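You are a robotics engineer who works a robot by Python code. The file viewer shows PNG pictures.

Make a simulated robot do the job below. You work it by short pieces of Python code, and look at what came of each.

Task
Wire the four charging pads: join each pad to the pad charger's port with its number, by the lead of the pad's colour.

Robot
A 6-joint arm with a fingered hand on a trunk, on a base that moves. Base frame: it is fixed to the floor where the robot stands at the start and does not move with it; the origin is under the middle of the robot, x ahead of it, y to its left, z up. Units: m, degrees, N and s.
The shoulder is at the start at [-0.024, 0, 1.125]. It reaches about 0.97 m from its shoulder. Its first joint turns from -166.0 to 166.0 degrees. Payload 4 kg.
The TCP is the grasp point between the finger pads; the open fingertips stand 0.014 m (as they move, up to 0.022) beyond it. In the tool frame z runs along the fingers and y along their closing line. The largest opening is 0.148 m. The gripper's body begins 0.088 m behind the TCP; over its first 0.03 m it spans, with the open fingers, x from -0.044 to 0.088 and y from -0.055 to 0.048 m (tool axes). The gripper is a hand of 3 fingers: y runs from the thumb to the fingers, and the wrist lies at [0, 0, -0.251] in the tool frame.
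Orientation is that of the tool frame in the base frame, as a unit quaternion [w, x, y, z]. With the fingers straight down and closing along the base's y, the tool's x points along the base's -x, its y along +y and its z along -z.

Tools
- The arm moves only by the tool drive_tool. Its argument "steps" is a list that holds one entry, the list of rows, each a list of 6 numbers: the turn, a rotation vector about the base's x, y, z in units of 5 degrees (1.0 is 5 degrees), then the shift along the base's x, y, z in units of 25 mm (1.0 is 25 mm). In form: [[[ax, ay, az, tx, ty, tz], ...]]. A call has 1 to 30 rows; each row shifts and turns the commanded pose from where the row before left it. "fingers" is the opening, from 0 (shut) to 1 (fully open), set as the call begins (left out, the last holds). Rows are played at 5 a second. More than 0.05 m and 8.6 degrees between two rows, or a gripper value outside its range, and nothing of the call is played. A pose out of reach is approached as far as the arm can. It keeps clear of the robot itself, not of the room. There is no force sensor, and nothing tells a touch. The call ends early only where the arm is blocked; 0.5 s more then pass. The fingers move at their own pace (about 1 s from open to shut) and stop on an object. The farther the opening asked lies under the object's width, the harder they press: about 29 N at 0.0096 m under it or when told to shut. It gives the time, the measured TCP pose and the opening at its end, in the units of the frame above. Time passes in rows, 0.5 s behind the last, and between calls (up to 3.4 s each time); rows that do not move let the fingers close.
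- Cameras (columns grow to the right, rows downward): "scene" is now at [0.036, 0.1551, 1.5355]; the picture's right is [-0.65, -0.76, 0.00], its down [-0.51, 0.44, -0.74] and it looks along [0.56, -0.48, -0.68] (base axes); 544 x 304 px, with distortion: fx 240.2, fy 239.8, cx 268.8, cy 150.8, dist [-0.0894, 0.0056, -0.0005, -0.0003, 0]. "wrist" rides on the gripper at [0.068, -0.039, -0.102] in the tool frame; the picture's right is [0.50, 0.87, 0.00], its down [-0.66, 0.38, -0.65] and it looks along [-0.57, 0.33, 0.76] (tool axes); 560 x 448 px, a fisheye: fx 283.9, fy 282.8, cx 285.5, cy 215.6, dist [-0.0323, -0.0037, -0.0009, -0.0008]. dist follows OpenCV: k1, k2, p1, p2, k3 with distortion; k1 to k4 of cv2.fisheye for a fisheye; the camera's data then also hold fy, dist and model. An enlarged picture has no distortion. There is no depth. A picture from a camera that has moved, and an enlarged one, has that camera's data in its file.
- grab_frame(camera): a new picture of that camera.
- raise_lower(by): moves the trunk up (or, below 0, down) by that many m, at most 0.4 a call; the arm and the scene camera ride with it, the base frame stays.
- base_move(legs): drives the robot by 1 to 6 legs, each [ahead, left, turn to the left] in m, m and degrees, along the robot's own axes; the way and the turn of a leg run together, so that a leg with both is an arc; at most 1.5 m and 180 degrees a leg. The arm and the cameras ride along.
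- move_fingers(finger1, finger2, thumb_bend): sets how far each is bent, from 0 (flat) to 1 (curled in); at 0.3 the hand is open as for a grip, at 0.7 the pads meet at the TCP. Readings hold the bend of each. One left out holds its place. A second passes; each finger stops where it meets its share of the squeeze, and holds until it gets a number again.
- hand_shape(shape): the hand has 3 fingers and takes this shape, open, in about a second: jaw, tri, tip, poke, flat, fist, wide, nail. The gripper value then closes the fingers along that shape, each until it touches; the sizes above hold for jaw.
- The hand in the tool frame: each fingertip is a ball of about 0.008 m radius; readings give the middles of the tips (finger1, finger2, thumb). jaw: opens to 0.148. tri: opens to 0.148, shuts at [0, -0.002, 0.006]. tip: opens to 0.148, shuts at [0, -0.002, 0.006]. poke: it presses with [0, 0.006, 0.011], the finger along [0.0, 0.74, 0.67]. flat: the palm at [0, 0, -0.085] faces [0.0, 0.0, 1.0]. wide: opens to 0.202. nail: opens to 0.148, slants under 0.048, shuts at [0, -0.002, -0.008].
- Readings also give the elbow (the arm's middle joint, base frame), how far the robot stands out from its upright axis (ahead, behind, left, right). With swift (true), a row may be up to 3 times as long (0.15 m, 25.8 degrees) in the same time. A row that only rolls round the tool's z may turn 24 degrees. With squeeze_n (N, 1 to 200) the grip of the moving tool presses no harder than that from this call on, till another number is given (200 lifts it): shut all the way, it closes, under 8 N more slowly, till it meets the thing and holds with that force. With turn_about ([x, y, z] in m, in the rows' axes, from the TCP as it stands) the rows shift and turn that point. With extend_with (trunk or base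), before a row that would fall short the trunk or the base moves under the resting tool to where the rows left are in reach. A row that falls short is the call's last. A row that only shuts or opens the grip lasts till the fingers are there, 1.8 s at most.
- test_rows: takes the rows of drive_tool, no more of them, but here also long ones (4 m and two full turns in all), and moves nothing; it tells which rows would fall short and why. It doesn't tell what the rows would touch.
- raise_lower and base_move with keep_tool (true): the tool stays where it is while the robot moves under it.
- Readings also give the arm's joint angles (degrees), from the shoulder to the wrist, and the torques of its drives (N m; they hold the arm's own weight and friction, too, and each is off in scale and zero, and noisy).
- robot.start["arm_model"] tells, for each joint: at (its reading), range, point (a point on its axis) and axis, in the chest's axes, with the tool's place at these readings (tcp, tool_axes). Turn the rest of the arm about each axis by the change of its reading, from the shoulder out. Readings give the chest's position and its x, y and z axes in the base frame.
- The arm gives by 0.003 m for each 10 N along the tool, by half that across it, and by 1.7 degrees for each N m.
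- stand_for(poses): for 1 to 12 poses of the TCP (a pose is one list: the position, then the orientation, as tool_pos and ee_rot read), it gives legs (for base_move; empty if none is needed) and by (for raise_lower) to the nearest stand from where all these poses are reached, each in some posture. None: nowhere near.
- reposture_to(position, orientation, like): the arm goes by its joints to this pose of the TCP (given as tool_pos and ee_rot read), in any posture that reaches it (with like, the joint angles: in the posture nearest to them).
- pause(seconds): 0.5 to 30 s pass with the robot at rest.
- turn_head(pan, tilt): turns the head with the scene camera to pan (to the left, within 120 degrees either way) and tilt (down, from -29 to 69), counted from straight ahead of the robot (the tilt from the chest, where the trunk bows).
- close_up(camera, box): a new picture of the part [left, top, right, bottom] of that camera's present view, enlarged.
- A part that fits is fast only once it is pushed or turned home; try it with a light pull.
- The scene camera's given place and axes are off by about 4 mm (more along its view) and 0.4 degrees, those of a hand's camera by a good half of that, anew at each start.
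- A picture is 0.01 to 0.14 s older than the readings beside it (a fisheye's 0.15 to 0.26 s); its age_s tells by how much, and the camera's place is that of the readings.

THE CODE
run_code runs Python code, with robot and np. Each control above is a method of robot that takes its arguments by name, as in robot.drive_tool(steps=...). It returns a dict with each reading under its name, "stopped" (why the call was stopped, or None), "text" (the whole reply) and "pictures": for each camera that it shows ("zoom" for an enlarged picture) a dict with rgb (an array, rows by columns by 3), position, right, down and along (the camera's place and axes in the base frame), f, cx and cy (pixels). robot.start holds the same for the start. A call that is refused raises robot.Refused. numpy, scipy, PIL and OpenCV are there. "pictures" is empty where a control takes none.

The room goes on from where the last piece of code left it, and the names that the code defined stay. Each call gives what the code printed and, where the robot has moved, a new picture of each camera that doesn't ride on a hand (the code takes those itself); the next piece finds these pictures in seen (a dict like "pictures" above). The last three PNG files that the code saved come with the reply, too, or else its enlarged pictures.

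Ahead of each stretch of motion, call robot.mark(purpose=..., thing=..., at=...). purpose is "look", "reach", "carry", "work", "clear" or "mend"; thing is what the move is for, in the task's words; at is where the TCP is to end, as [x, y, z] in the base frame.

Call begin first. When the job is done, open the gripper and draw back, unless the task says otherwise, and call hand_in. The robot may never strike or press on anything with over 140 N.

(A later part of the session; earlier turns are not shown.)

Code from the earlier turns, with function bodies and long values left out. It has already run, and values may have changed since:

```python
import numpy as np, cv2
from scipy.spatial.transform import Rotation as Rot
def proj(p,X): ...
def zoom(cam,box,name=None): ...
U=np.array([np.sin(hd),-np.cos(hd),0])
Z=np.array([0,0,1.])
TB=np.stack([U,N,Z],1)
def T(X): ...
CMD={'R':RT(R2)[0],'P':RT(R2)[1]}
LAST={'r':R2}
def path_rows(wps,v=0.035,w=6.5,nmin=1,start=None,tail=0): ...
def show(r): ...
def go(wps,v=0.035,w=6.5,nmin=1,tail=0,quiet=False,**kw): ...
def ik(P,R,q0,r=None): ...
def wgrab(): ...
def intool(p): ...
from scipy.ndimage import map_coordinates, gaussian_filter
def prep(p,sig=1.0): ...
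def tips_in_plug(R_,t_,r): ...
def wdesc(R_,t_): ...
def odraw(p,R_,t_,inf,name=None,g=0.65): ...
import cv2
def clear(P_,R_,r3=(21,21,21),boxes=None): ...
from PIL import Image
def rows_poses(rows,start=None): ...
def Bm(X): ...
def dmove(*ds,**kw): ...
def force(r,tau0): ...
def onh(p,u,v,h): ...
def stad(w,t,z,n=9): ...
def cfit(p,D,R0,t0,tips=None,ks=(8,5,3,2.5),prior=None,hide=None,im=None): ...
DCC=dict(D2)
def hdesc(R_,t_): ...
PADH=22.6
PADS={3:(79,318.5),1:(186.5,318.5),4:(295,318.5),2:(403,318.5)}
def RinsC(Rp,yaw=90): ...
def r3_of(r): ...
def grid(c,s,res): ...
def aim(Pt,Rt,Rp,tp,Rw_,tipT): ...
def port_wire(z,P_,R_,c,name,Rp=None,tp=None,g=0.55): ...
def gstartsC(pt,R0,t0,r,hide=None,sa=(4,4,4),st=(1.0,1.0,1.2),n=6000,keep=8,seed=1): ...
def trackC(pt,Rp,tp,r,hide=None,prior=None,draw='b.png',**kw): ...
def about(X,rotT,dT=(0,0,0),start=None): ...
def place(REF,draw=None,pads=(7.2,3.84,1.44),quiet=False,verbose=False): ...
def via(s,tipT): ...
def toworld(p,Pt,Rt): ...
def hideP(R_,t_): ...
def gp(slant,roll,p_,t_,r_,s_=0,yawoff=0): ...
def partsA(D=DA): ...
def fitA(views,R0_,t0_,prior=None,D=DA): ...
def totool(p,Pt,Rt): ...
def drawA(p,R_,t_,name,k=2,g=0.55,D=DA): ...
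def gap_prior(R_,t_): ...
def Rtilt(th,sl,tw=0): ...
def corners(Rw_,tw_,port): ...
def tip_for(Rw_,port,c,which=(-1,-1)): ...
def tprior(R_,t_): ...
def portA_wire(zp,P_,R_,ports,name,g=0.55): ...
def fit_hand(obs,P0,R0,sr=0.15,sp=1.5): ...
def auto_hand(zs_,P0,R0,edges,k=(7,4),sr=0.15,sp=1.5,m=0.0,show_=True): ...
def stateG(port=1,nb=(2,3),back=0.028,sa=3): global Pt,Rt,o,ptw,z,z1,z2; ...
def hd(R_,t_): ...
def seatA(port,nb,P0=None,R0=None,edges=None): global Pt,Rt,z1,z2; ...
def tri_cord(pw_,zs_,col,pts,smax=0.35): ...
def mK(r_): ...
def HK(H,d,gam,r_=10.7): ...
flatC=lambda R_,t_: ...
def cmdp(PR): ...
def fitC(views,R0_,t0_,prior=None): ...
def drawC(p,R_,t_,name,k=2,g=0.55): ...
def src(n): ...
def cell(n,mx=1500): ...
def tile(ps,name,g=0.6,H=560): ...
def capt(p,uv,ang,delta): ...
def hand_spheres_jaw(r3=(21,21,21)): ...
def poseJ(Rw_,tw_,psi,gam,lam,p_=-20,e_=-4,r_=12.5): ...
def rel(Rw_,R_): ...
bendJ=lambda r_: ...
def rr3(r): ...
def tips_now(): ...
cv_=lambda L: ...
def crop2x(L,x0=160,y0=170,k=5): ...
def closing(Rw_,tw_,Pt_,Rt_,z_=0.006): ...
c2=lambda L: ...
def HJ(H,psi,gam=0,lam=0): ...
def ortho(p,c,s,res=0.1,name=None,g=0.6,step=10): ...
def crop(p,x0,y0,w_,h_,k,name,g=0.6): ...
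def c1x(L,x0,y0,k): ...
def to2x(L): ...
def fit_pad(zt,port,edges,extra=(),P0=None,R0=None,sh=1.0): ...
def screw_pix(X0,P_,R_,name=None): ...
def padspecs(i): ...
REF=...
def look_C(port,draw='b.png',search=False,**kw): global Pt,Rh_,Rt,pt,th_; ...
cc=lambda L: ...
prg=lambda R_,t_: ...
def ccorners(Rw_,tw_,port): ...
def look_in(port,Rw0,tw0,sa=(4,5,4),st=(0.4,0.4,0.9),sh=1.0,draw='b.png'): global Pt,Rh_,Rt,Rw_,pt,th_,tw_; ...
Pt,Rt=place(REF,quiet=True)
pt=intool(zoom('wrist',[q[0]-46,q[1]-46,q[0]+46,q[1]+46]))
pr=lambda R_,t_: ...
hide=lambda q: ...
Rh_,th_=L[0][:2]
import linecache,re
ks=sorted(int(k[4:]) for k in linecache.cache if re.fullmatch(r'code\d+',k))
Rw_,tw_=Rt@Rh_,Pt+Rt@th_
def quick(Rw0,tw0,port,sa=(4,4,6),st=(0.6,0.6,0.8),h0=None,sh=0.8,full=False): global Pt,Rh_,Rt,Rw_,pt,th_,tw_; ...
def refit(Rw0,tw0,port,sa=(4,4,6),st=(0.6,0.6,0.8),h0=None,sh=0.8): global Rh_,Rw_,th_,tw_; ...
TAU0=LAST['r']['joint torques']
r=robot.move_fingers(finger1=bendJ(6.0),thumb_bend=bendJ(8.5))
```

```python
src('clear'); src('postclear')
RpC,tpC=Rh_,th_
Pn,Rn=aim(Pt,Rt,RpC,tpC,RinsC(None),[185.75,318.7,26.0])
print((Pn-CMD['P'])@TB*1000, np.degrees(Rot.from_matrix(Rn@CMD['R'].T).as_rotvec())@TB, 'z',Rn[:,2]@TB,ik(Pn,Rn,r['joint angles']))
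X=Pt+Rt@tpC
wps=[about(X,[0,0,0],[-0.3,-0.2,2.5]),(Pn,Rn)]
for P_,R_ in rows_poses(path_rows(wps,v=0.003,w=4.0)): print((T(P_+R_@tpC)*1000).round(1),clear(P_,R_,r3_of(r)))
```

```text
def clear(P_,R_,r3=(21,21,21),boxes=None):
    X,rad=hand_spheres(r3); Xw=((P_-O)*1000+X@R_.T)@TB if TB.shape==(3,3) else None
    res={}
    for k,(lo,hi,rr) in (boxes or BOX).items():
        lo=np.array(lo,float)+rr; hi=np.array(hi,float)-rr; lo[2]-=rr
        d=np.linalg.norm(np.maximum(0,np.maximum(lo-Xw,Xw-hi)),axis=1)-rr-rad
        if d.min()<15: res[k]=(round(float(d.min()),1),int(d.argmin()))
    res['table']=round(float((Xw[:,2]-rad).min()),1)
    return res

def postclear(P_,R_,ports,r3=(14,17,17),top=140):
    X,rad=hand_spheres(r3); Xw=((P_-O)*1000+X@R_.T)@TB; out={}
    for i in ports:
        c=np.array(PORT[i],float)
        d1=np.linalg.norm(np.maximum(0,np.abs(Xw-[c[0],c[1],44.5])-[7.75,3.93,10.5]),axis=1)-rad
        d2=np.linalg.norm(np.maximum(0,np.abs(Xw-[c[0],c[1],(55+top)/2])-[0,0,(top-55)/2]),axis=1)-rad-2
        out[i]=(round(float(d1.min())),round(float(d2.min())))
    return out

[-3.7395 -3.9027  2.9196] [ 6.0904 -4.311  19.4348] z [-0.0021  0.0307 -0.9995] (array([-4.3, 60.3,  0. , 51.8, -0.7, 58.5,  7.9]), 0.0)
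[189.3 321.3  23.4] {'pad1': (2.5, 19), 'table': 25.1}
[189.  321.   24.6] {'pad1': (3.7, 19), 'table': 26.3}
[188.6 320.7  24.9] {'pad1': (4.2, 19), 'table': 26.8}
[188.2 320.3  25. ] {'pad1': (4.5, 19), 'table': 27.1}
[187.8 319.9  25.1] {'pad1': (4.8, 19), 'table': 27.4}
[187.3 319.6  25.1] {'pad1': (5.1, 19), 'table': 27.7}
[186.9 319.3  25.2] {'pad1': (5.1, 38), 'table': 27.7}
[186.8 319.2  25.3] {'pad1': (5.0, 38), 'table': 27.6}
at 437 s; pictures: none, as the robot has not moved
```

```python
r=go(wps,v=0.003,w=4.0,tail=2)
Pt,Rt=place(REF); w=wgrab(); Image.fromarray(w['rgb']).resize((1120,896),Image.LANCZOS).save('a.png')
def look_free(port,sa=(3,3,5),st=(0.6,0.6,0.4),zs=0.4,placed=False):
    global Pt,Rt,pt,Rh_,th_,Rw_,tw_
    r=LAST['r']
    if not placed: Pt,Rt=place(REF,quiet=True)
    q=proj(intool(wgrab()),tpC-RpC[:,2]*0.012)[0]; pt=intool(zoom('wrist',[q[0]-46,q[1]-46,q[0]+46,q[1]+46]))
    pr=lambda R_,t_:[((t_-R_[:,2]*0.012)[2]-(tpC-RpC[:,2]*0.012)[2])/zs*1000,np.degrees(R_[:,0]@RpC[:,1])/10]
    y0=proj(pt,tpC-RpC[:,2]*0.0245)[0,1]+65; hide=lambda q:q[:,1]>y0
    L=trackC(pt,RpC,tpC,r,hide,pr,'b.png',sa=sa,st=st,n=3000,keep=6); Rh_,th_=L[0][:2]; Rw_,tw_=Rt@Rh_,Pt+Rt@th_
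    print('true-cmd',((Pt-CMD['P'])@TB*1000).round(2),wdesc(Rw_,tw_),'force',(force(r,TAU0)@TB).round(1),rr3(r)); print(tips_in_plug(Rh_,th_,r).round(1).tolist(),ccorners(Rw_,tw_,port))
    q=proj(pt,th_-Rh_[:,2]*0.003)[0]; port_wire(pt,Pt,Rt,[PADS[port][0]+0.15,PADS[port][1],PADH],'c.png',Rh_,th_)
    a=np.array(Image.open('c.png')); x0,y0=int(q[0]*2)-160,int(q[1]*2)-190; b=cv2.resize((255*(pt['rgb']/255.)**0.55).astype(np.uint8),None,fx=2,fy=2,interpolation=cv2.INTER_CUBIC)
    Image.fromarray(cv2.resize(np.hstack([b[y0:y0+360,x0:x0+320],a[y0:y0+360,x0:x0+320]]),None,fx=2,fy=2,interpolation=cv2.INTER_CUBIC)).save('c.png')
look_free(1,placed=True)
```

```text
t 441.8 tcp(T) [185.8983 318.3325  43.1   ] err mm(T) [-0.8552  0.834   0.5576] rot err [ 0.1927 -0.0484 -0.2396] stopped None
 bend [0.7, 0.68, 0.69] tips [[0.0029, 0.0098, 0.0047], [-0.0103, 0.0063, 0.0068], [0.0005, -0.0087, 0.0047]] 
 q [-4.3, 60.4, 0.0, 51.7, -0.8, 58.5, 8.2] tau [1.18, -26.39, 0.53, -6.64, -0.05, -0.12, -0.02]
place: true-read [-0.86 -1.08  0.19] true-cmd [-1.71 -0.25  0.75] rot [-0.   -0.02  0.04] sd [0.15 0.12 0.21]
    [('screw', 0.79, [-0.01, 0.04]), ('flange', 0.88, [-0.06, -0.3]), ('screwB', 0.83, [0.08, -0.0]), ('s3', 0.82, [0.05, 0.03]), ('cs', 0.94, [0.04, 0.0])]
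   tool tip [ 0.3   1.67 17.18] axis tilt x 0.10 y -1.08 normal az 82.8 75 116
   tool tip [ 0.3   1.67 17.18] axis tilt x 0.09 y -1.07 normal az 82.8 75 116
   tool tip [ 0.29  1.68 17.2 ] axis tilt x 0.12 y -1.09 normal az 82.8 74 115
true-cmd [-1.71 -0.25  0.75] tip [184.86 319.51  26.17] axis [-0.002  0.015 -1.   ] (yaw 97.4) top [-0.061  0.998  0.015] force [-1.3 -0.1 -0.6] [10.2 12.1  8.7]
[[1.6, 8.2, -12.6], [-11.1, 3.1, -10.5], [1.5, -10.5, -12.3]] {'L': array([-4.94,  0.56,  3.58]), 'R': array([3.16, 1.06, 3.57])}
at 449 s; pictures: scene, a.png, b.png, c.png
```

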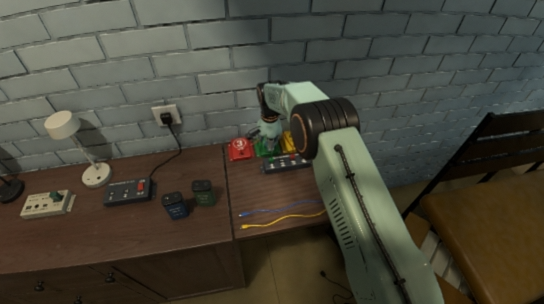

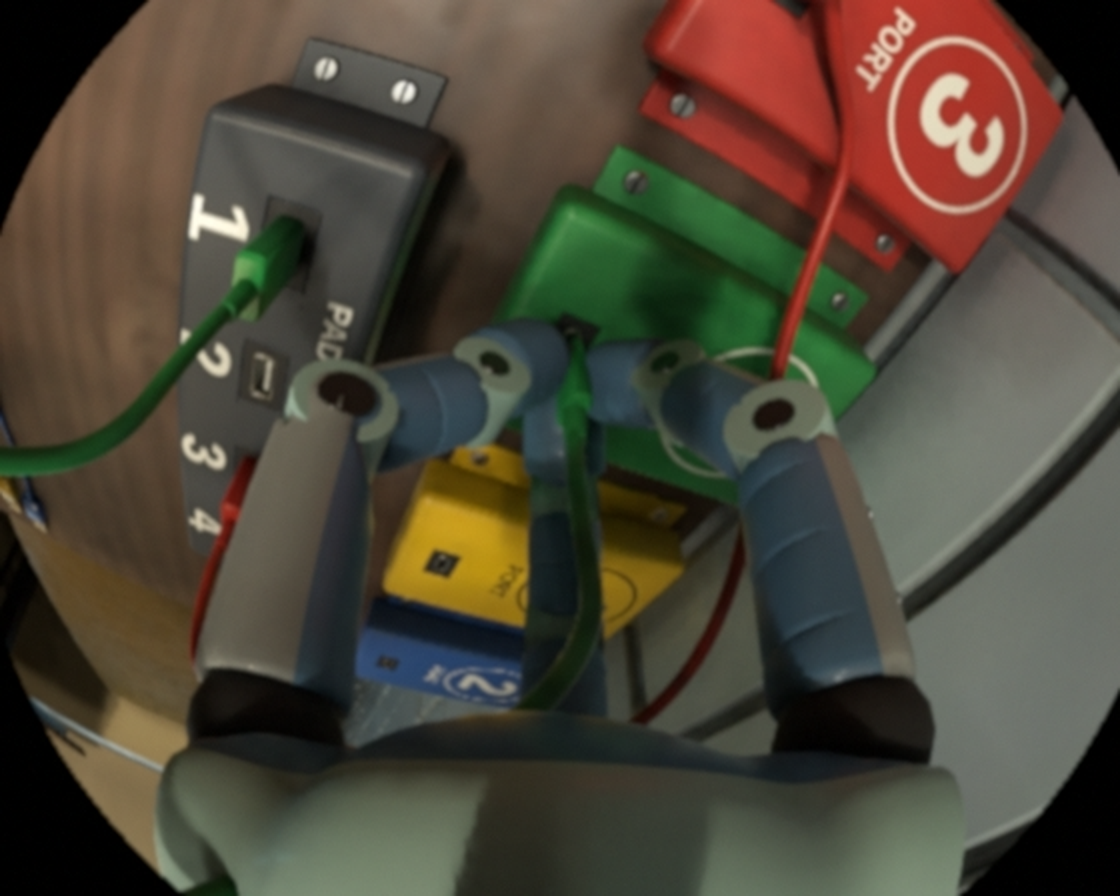

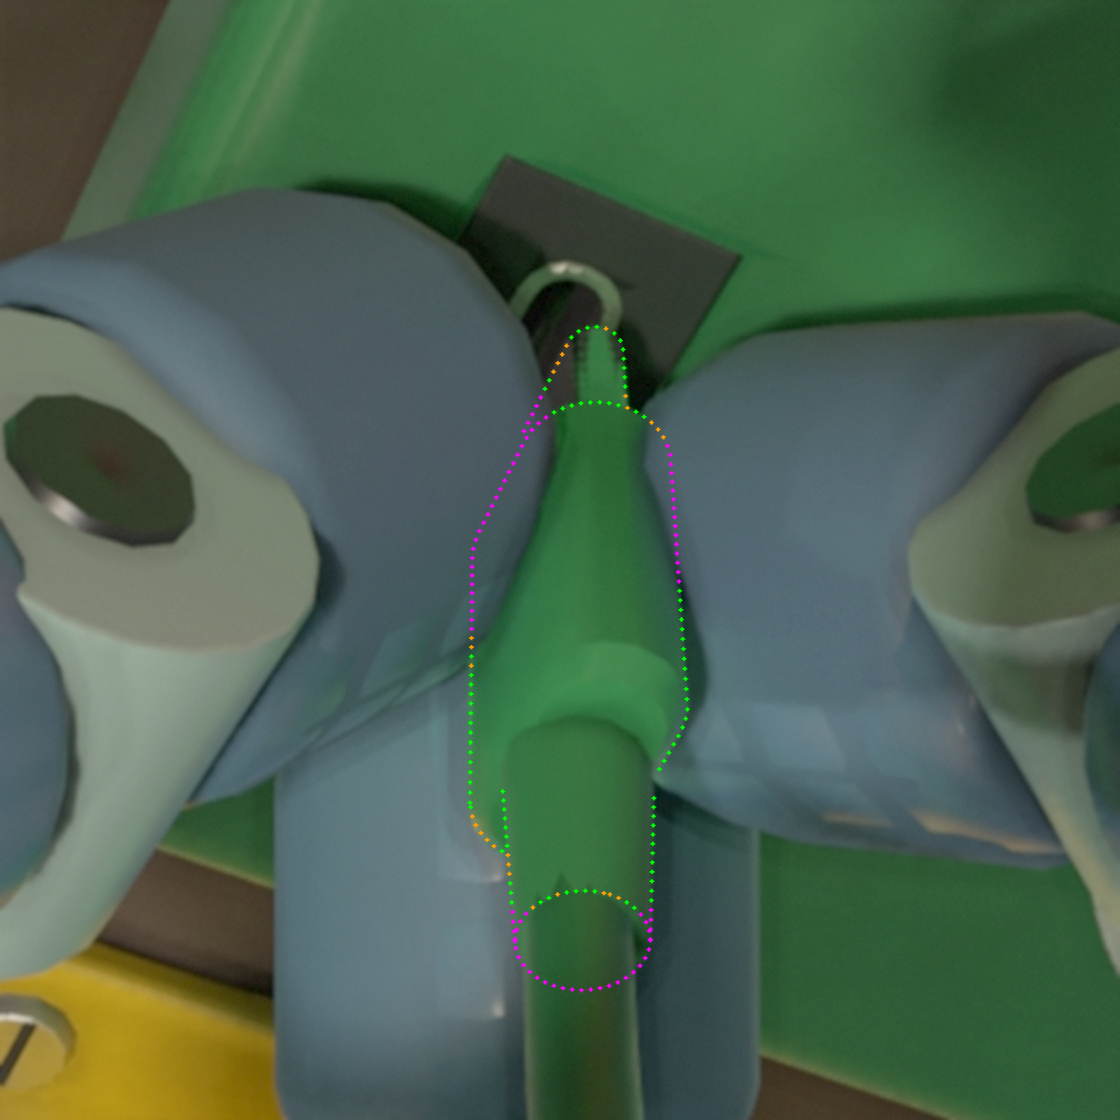

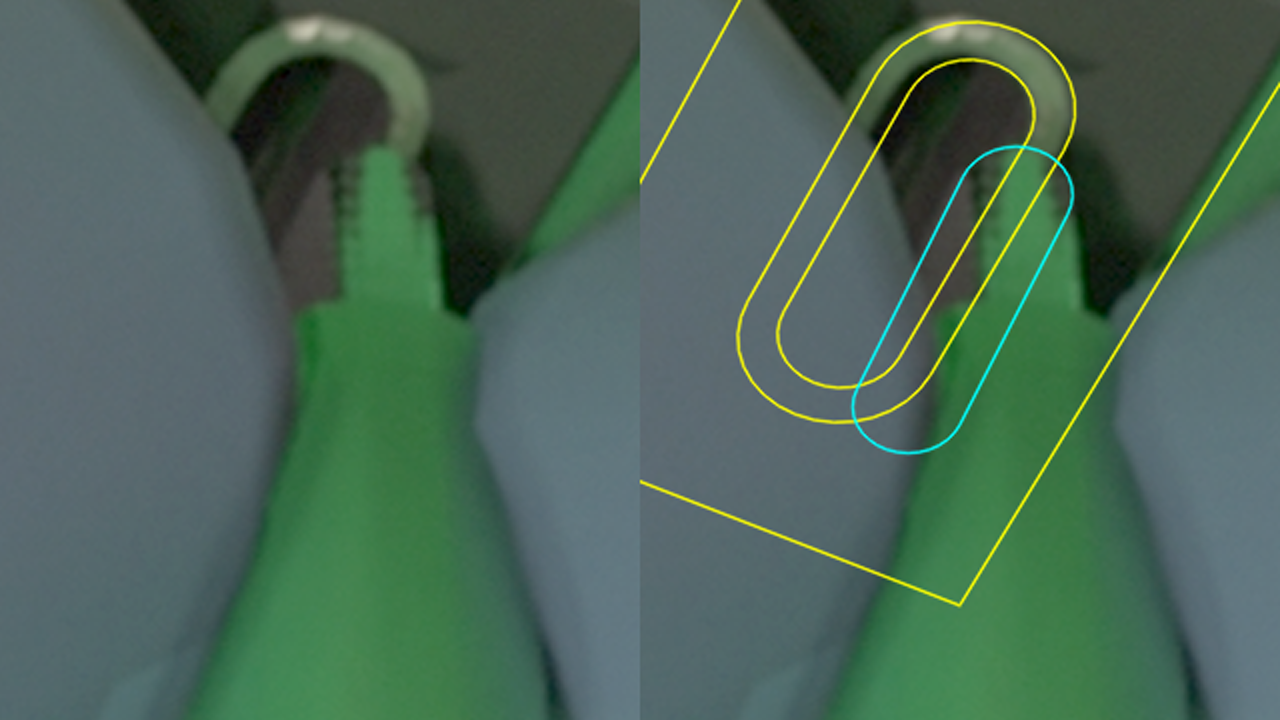

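```python
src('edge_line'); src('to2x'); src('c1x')
zw_=toworld(pt,Pt,Rt)
def pc(q,port=1): return (T(onh(zw_,(q[0]+.5)/2-.5,(q[1]+.5)/2-.5,PADH))*1000-np.r_[PADS[port],PADH]).round(2)
for nm,q in dict(NL=(507,155),FL=(742,256),F2=(680,365),N2=(470,225)).items(): print(nm,pc(q))
def port_rect(port,name='a.png',res=0.025,s=(10,7),g=0.55,wire=True):
    c=np.r_[PADS[port][0]+0.15,PADS[port][1],PADH]; X,sh=grid(c,s,res); q=proj(toworld(pt,Pt,Rt),X); im=(255*(pt['rgb']/255.)**g).astype(np.float32)
    I=np.stack([map_coordinates(im[...,k],[q[:,1],q[:,0]],order=3,mode='nearest') for k in range(3)],1).reshape(*sh,3).clip(0,255).astype(np.uint8)[::-1].copy()
    J=I.copy()
    for L in [np.array([[a*8.5,b*5.6,0] for a,b in ((1,1),(-1,1),(-1,-1),(1,-1))]),stad(5.4,2.22,0),stad(4.47,1.4,0)]:
        cv2.polylines(J,[np.round(np.c_[(L[:,0]+s[0])/res,(s[1]-L[:,1])/res]*16).astype(np.int32)],True,(255,255,0),1,cv2.LINE_AA,4)
    Image.fromarray(np.vstack([I,J])).save(name)
port_rect(1)
```

```text
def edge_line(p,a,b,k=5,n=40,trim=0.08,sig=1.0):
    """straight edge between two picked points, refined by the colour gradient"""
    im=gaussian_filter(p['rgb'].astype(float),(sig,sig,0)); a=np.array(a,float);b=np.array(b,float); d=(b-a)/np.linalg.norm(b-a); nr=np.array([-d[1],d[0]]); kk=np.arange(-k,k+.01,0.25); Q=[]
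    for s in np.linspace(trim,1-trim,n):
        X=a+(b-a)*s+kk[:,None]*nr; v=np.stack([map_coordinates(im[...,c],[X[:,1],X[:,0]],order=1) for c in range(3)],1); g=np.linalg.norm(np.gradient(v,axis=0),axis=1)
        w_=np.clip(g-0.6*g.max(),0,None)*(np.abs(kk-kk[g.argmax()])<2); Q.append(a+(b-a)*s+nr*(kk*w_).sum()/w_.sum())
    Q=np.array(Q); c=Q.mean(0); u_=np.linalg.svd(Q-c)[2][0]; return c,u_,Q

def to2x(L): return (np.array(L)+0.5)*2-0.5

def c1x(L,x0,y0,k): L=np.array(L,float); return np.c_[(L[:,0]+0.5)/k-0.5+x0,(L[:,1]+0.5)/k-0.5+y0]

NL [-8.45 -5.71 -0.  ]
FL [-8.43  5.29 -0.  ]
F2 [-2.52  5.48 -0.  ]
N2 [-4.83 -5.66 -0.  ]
at 449 s; pictures: a.png
```

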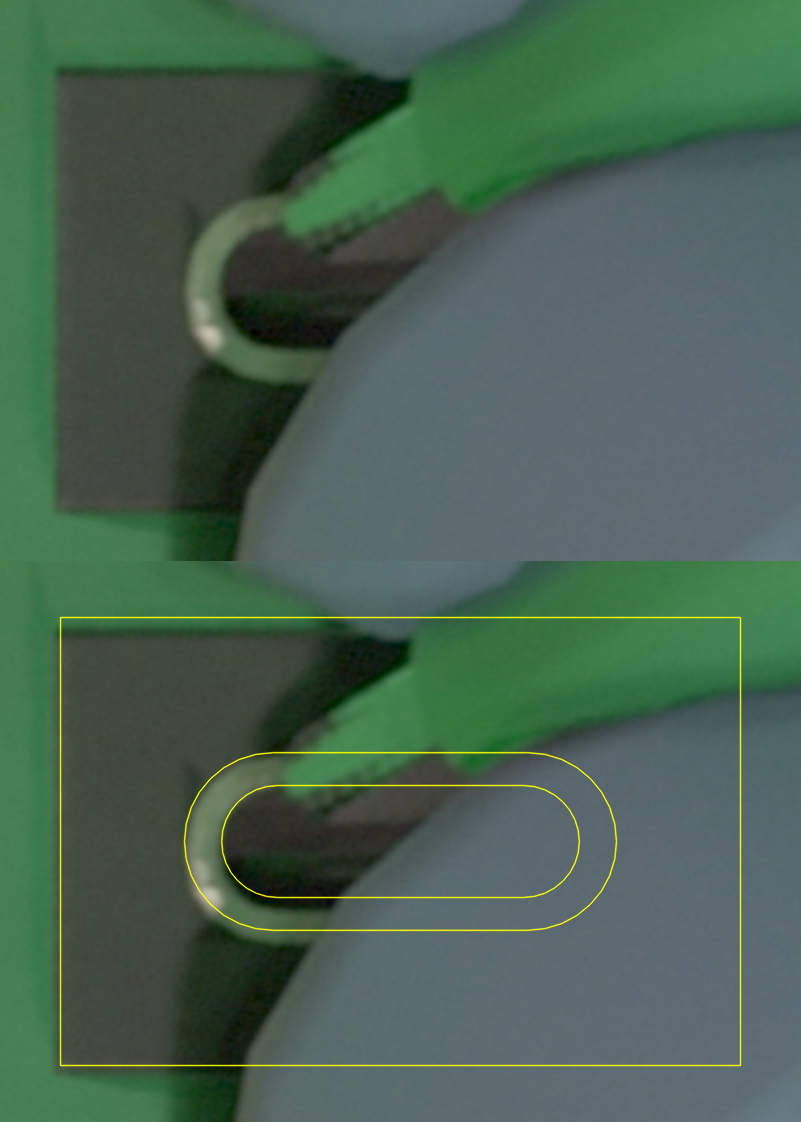

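```python
RpC,tpC=Rh_,th_
robot.mark(purpose='work',thing="green lead's small plug into pad 1",at=[float(x) for x in CMD['P']-Z*0.006])
Pn,Rn=aim(Pt,Rt,RpC,tpC,RinsC(None),[185.78,318.47,23.9])
print((Pn-CMD['P'])@TB*1000, np.degrees(Rot.from_matrix(Rn@CMD['R'].T).as_rotvec())@TB)
r=go([(Pn,Rn)],v=0.003,w=2.0,nmin=3,tail=2)
look_free(1); port_rect(1)
```

```text
[ 0.7601 -0.7897 -2.2392] [-0.8518 -0.0843 -3.5156]
t 450.0 tcp(T) [188.3847 319.0927  39.2   ] err mm(T) [ 0.8711  2.3838 -1.1031] rot err [-0.2475 -0.0567 -0.1884] stopped None
 bend [0.7, 0.68, 0.69] tips [[0.0029, 0.0098, 0.0047], [-0.0101, 0.0062, 0.0063], [0.0006, -0.0069, 0.0051]] 
 q [-4.2, 61.8, 0.0, 49.2, -0.8, 60.7, 11.5] tau [0.58, -26.36, 0.4, -6.55, -0.06, -0.3, -0.09]
   tool tip [ 0.44  1.69 17.17] axis tilt x 0.32 y -1.06 normal az 82.5 69 103
   tool tip [ 0.44  1.68 17.16] axis tilt x 0.32 y -1.06 normal az 82.5 69 102
   tool tip [ 0.41  1.71 17.17] axis tilt x 0.27 y -1.03 normal az 82.4 68 102
true-cmd [-1.48  0.56  0.26] tip [185.88 319.21  23.42] axis [-0.004 -0.005 -1.   ] (yaw -126.5) top [-0.008  1.    -0.005] force [-0.9  0.6  0.1] [10.2 11.9  6.9]
[[1.5, 8.1, -12.6], [-11.0, 2.9, -11.0], [1.4, -8.7, -11.9]] {'L': array([-3.93,  0.48,  0.83]), 'R': array([4.18, 0.54, 0.8 ])}
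at 451 s; pictures: scene, b.png, c.png, a.png
```

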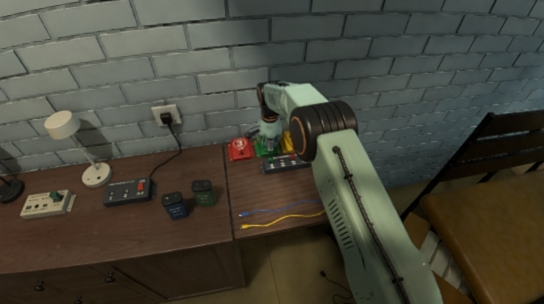

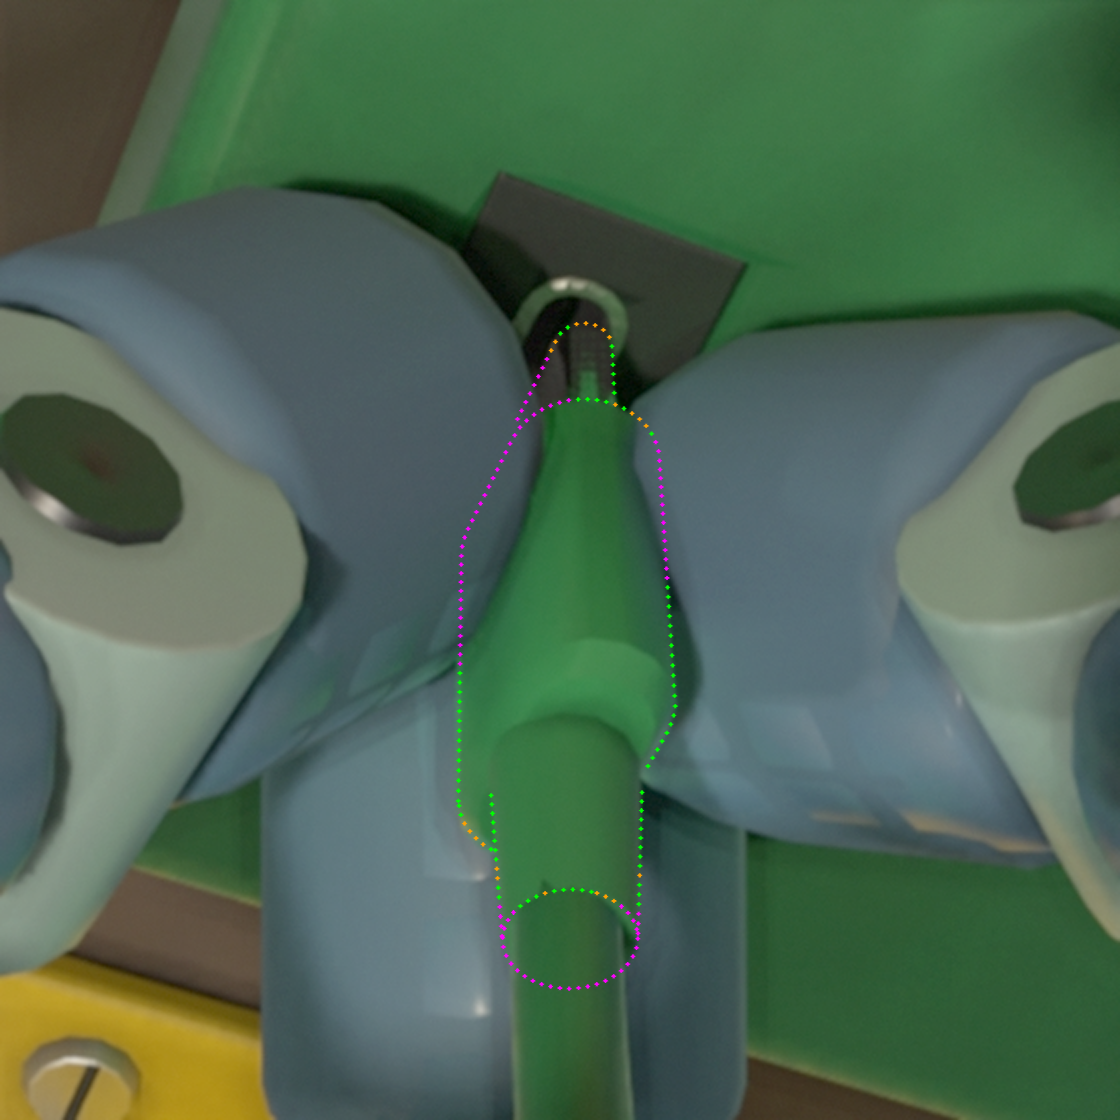

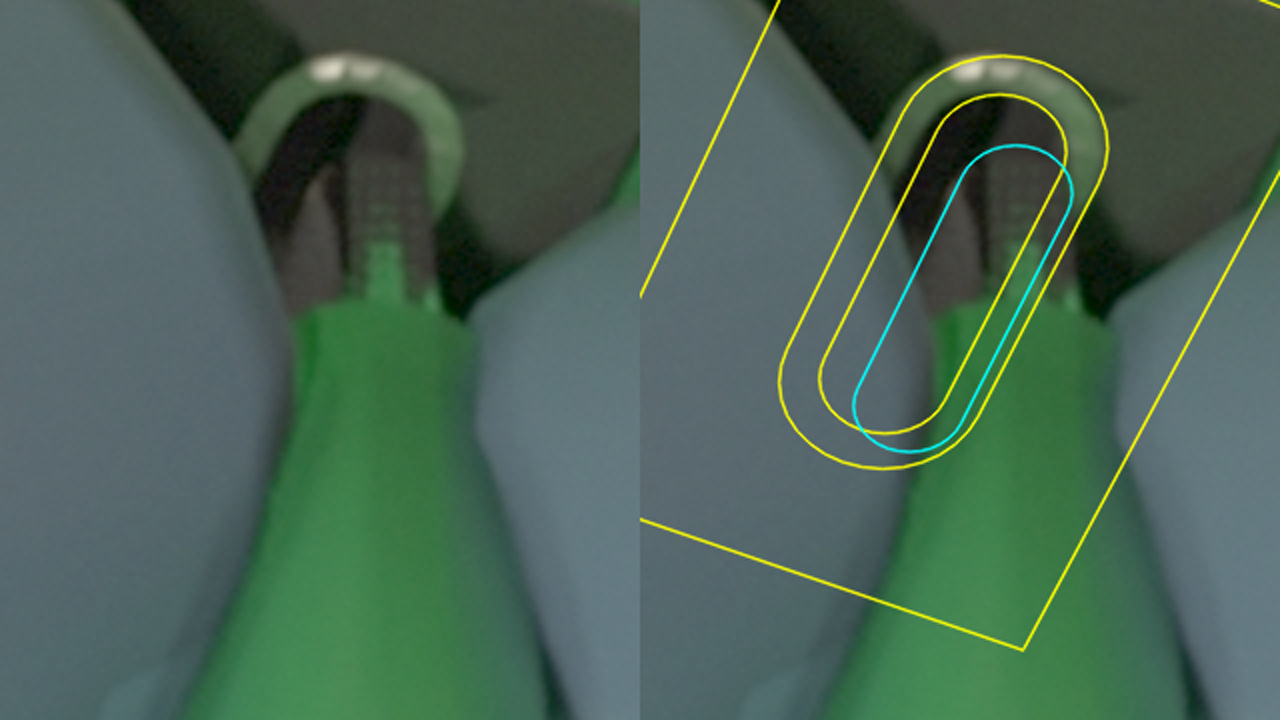

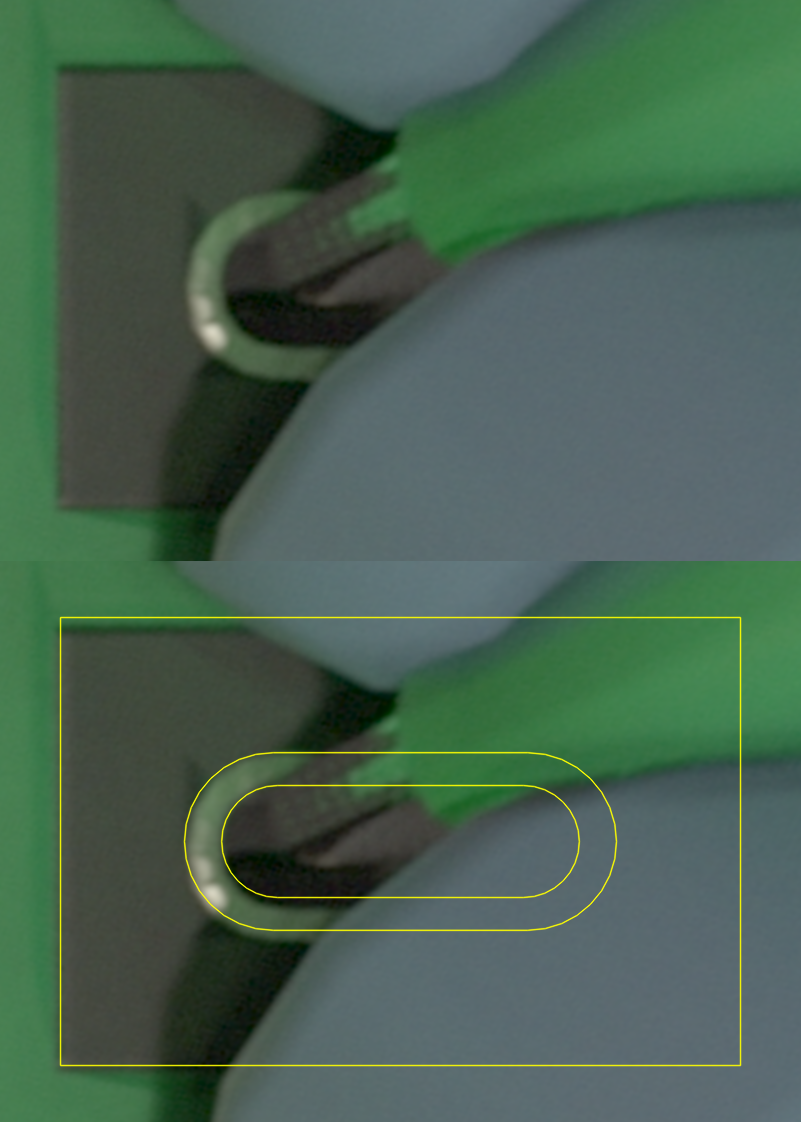

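```python
RpC,tpC=Rh_,th_; TAU0=LAST['r']['joint torques']
r=dmove([-0.1,-0.75,0],[0,0,-1.0],[0,0,-1.0],[0,0,-1.0],[0,0,-0.6],tail=2)
look_free(1,zs=0.8); port_rect(1)
```

```text
t 452.6 tcp(T) [188.579 316.747  38.6  ] err mm(T) [1.1654 0.7882 1.8969] rot err [-0.2475 -0.0567 -0.1884] stopped None
 bend [0.72, 0.68, 0.69] tips [[-0.001, 0.0091, 0.0027], [-0.0101, 0.007, 0.0067], [0.0003, -0.01, 0.0056]] 
 q [-4.1, 61.7, 0.0, 49.8, -0.8, 60.3, 11.5] tau [1.13, -24.38, 0.4, -6.07, 0.01, -0.4, -0.06]
   tool tip [ 1.67  2.88 17.16] axis tilt x 1.17 y 2.06 normal az 75.3 37 149
   tool tip [ 1.66  2.91 17.21] axis tilt x 1.21 y 2.11 normal az 75.2 35 149
   tool tip [ 1.76  2.83 17.03] axis tilt x 1.20 y 2.06 normal az 75.5 35 149
true-cmd [-0.7  -0.4   2.13] tip [185.48 318.85  21.71] axis [-0.012  0.051 -0.999] (yaw 103.2) top [-0.132  0.99   0.052] force [ 0.6 -0.1  2.5] [ 9.2 12.3 10. ]
[[-4.0, 5.9, -14.3], [-12.3, 1.4, -10.5], [2.1, -12.3, -12.0]] {'L': array([-4.29, -0.39, -0.87]), 'R': array([ 3.75,  0.68, -0.91])}
at 453 s; pictures: scene, b.png, c.png, a.png
```

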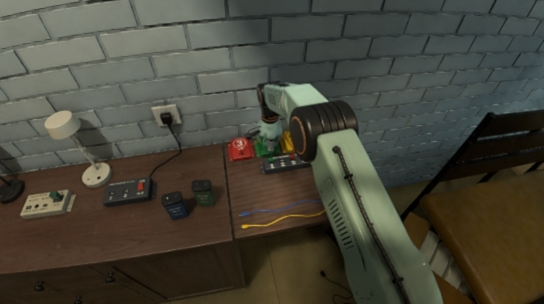

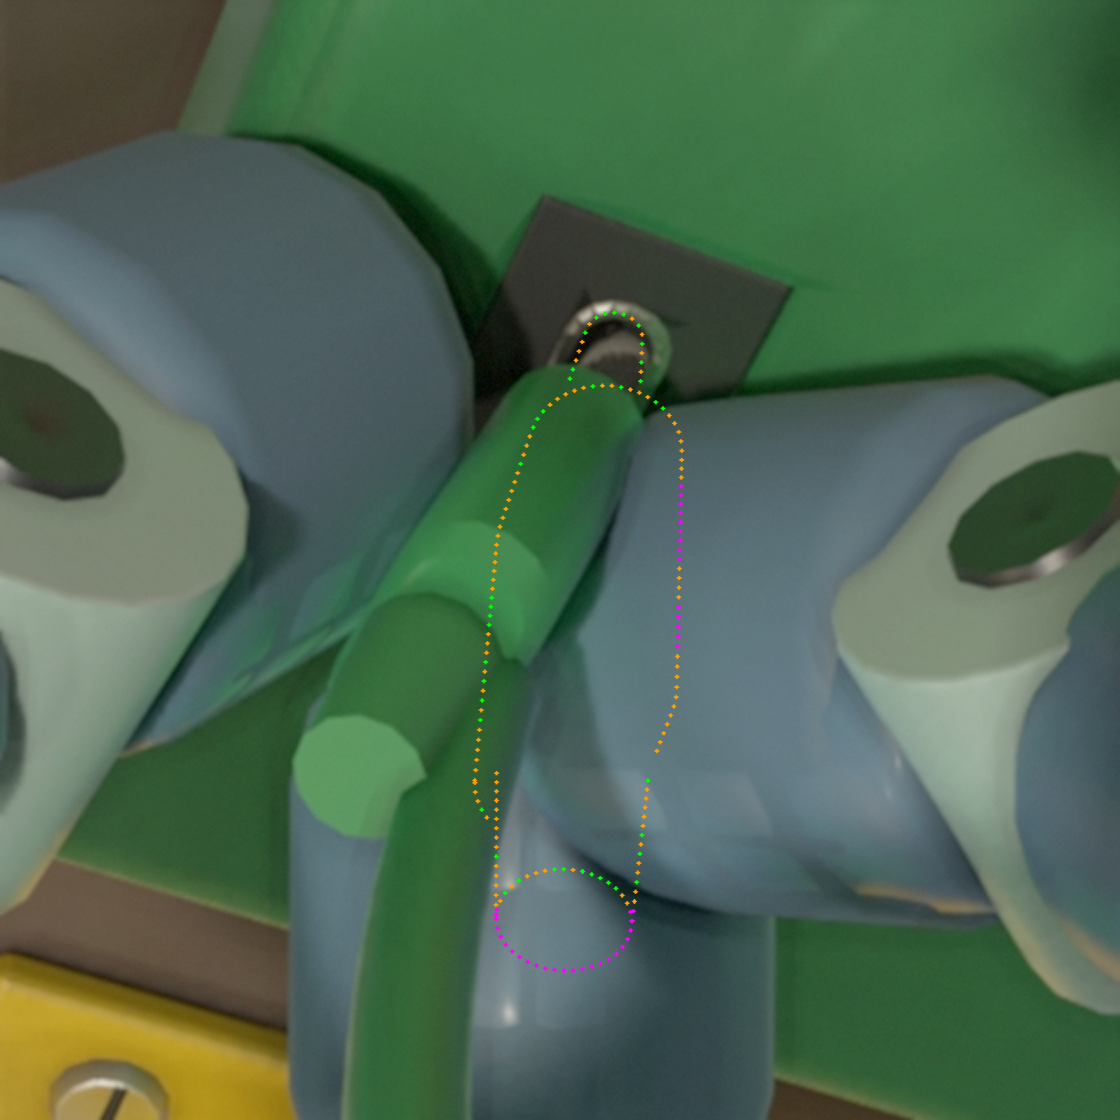

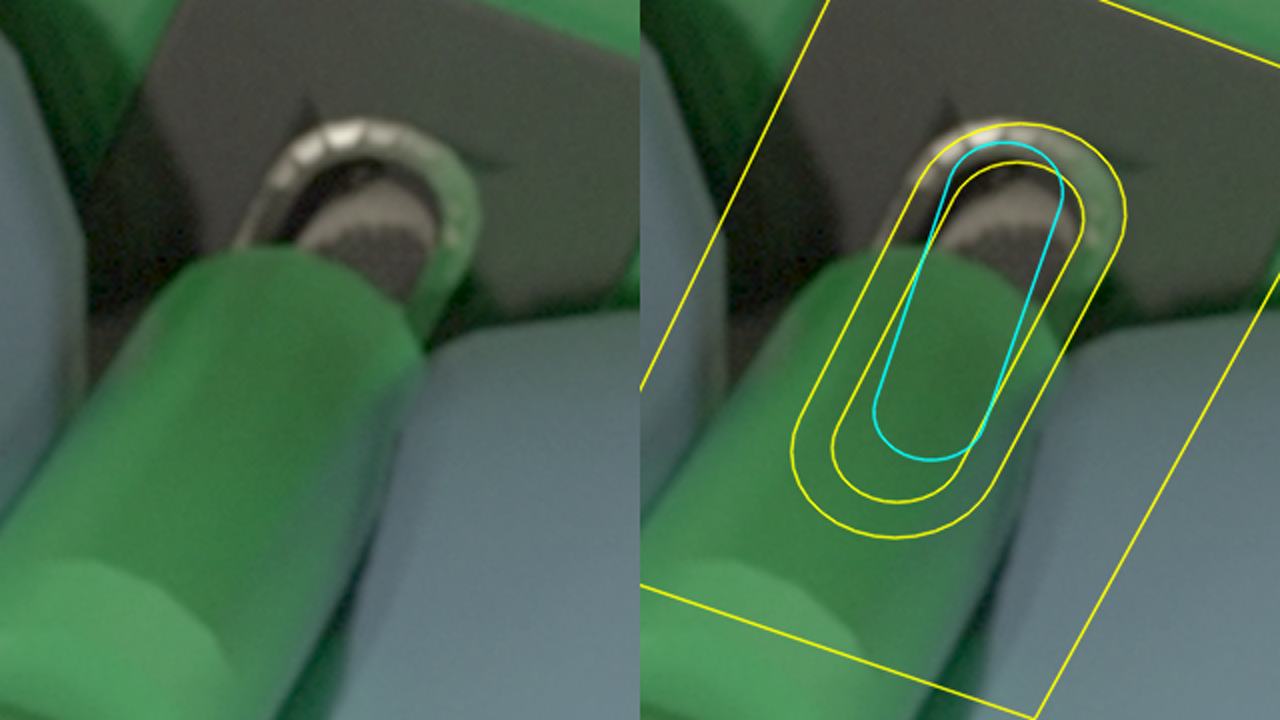

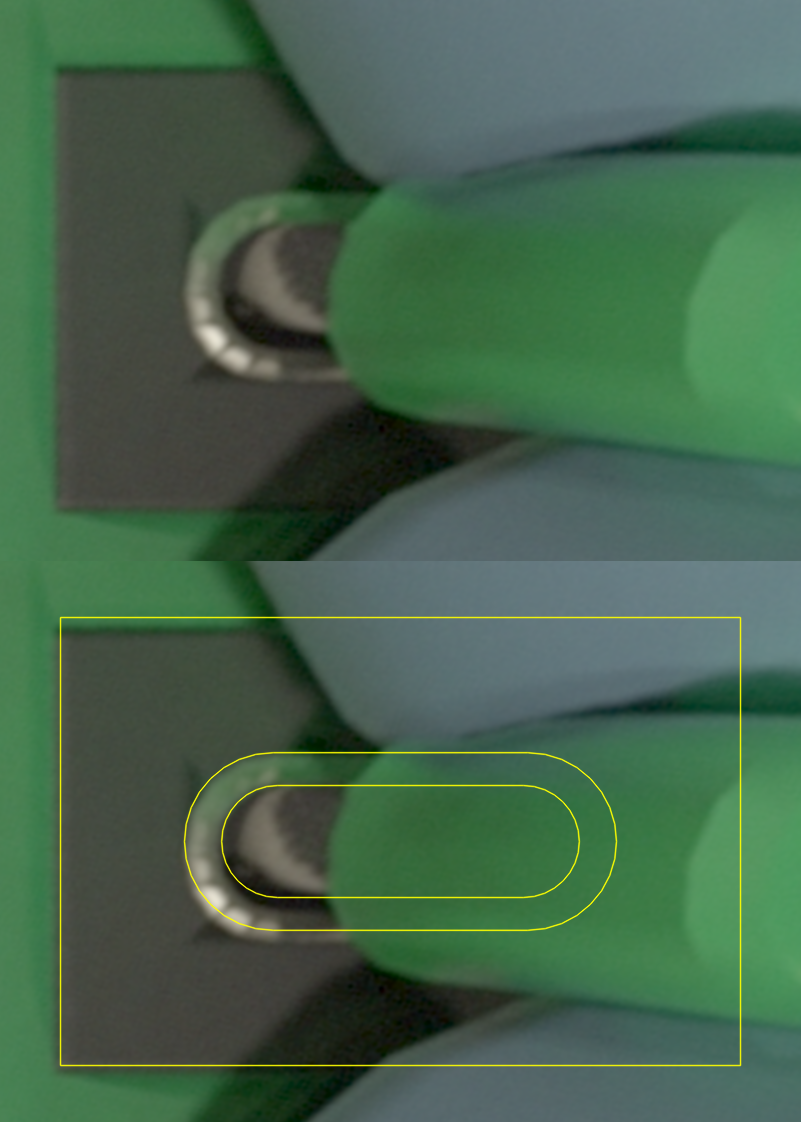

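```python
refit(Rot.from_rotvec(TB@np.radians([17,0,0])).as_matrix()@RinsC(None),Bm([185.8,318.6,21.5])[0],1,sa=(4,4,5),st=(0.5,0.5,0.8))
print(LAST['r']['text'])
```

```text
tool tip [ 0.7   3.12 17.29] axis tilt x -1.97 y 17.35 normal az 87.1 90 154
   tool tip [ 0.72  3.11 17.23] axis tilt x -1.99 y 17.36 normal az 86.9 89 154
   tool tip [ 0.7   3.12 17.29] axis tilt x -1.97 y 17.36 normal az 87.1 89 154
true-cmd [-0.7  -0.4   2.13] tip [186.47 318.96  21.59] axis [ 0.075  0.304 -0.95 ] (yaw 76.2) top [0.068 0.949 0.309] force [ 0.6 -0.1  2.5] [ 9.2 12.3 10. ]
[[-2.6, 9.9, -12.1], [-11.4, 6.3, -8.6], [-0.5, -9.1, -15.0]] {'L': array([-3.31,  0.62, -1.21]), 'R': array([ 4.76, -0.09, -0.81])}
t: 452.6
tool_pos: [0.8217, -0.3612, 0.8383]
ee_rot: [0.005, 0.84, 0.543, 0.003]
width: 0.0043
shape: fingers
bend: [0.72, 0.68, 0.69]
fingertips: [[-0.001, 0.0091, 0.0027], [-0.0101, 0.007, 0.0067], [0.0003, -0.01, 0.0056]]
joint angles: [-4.1, 61.7, 0.0, 49.8, -0.8, 60.3, 11.5]
joint torques: [1.13, -24.38, 0.4, -6.07, 0.01, -0.4, -0.06]
elbow: [0.5065, -0.2892, 1.2208]
joints allow a turn about the tool's z of: [160.0, -180.0]
trunk travel left (down, up): [-0.275, 0.042]
robot x, y, heading: [0.1768, -0.2108, -17.4]
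stands out: [0.709, 0.278, 0.349, 0.26]
chest position: [0.1238, -0.1969, 1.1295]
chest axes: [[0.947, -0.2928, -0.132], [0.2954, 0.9554, 0.0], [0.1261, -0.039, 0.9913]]
head pan, tilt: [-12.1, 48.1]
at 453 s; pictures: b.png
```

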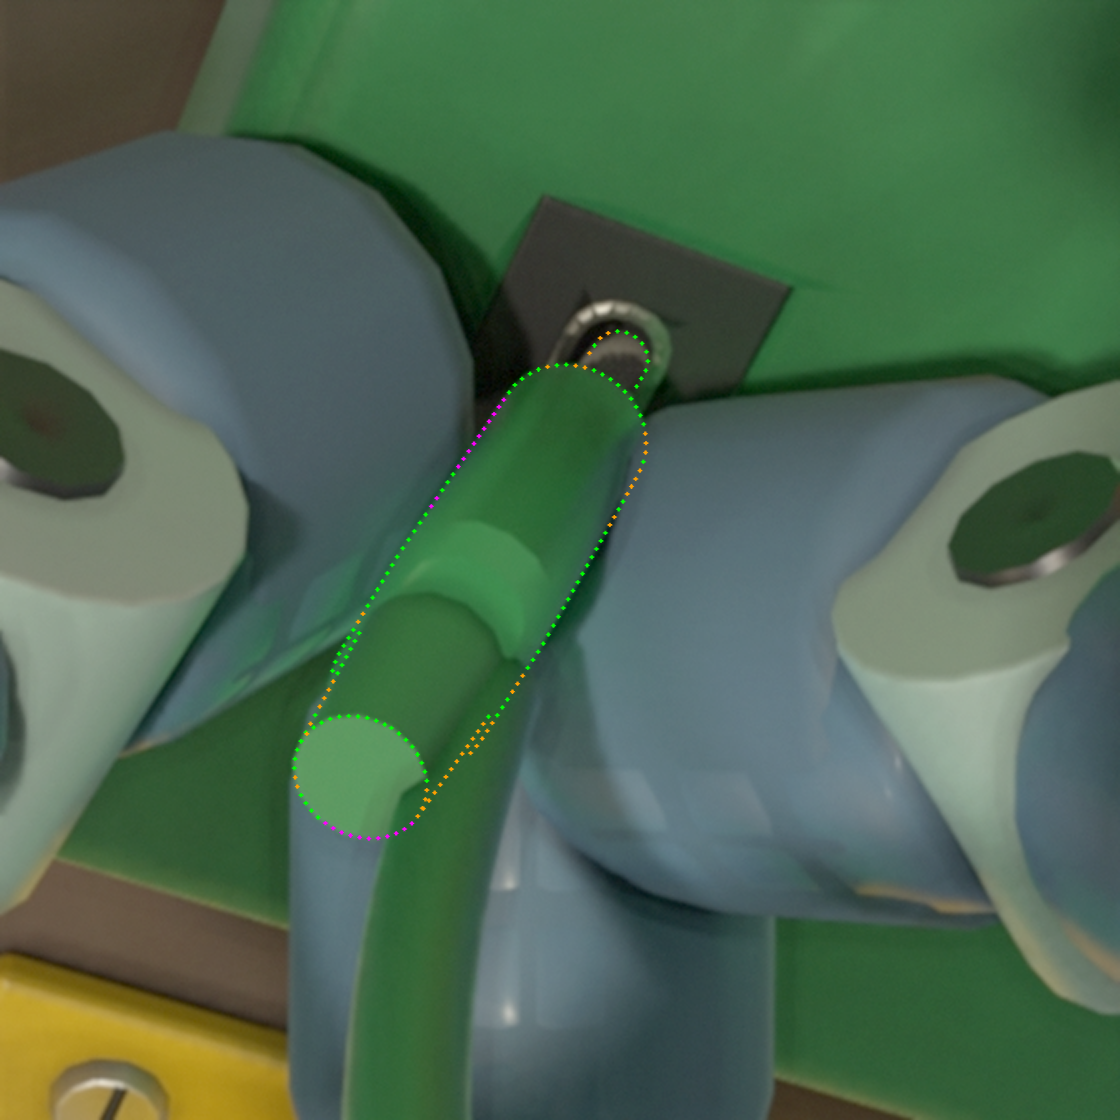

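```python
r=dmove([0.2,0.6,0],[0.2,0.6,0],[0.2,0.6,0],tail=2,squeeze_n=20)
quick(Rot.from_rotvec(TB@np.radians([6,0,0])).as_matrix()@RinsC(None),Bm([185.9,318.6,21.2])[0],1,sa=(4,4,5),st=(0.5,0.5,0.9),sh=1.2); port_rect(1)
```

```text
t 454.2 tcp(T) [188.738  319.3053  37.4   ] err mm(T) [0.7244 1.5464 0.6969] rot err [-0.2475 -0.0567 -0.1884] stopped None
 bend [0.72, 0.68, 0.7] tips [[-0.001, 0.0091, 0.0027], [-0.0102, 0.0051, 0.0065], [0.0003, -0.01, 0.0056]] 
 q [-4.1, 62.1, 0.0, 48.9, -0.8, 60.8, 11.4] tau [1.65, -23.74, 0.6, -6.48, -0.13, -0.76, -0.11]
   tool tip [ 0.19  1.45 18.11] axis tilt x -2.77 y 8.63 normal az 89.4 66 98
   tool tip [ 0.37  1.36 17.75] axis tilt x -2.83 y 8.73 normal az 89.1 66 98
   tool tip [ 0.03  1.51 18.33] axis tilt x -3.08 y 8.64 normal az 89.6 66 98
true-cmd [-1.27 -0.29  2.45] tip [186.8  319.15  21.06] axis [ 0.07   0.155 -0.985] (yaw 65.7) top [0.111 0.98  0.162] force [ 2.2 -0.2  3.4] [ 9.2 11.4 10. ]
[[-2.0, 9.9, -14.0], [-11.0, 5.2, -10.4], [-0.5, -9.4, -14.1]] {'L': array([-2.98,  0.95, -1.75]), 'R': array([ 5.07, -0.04, -1.33])}
at 454 s; pictures: scene, b.png, a.png
```

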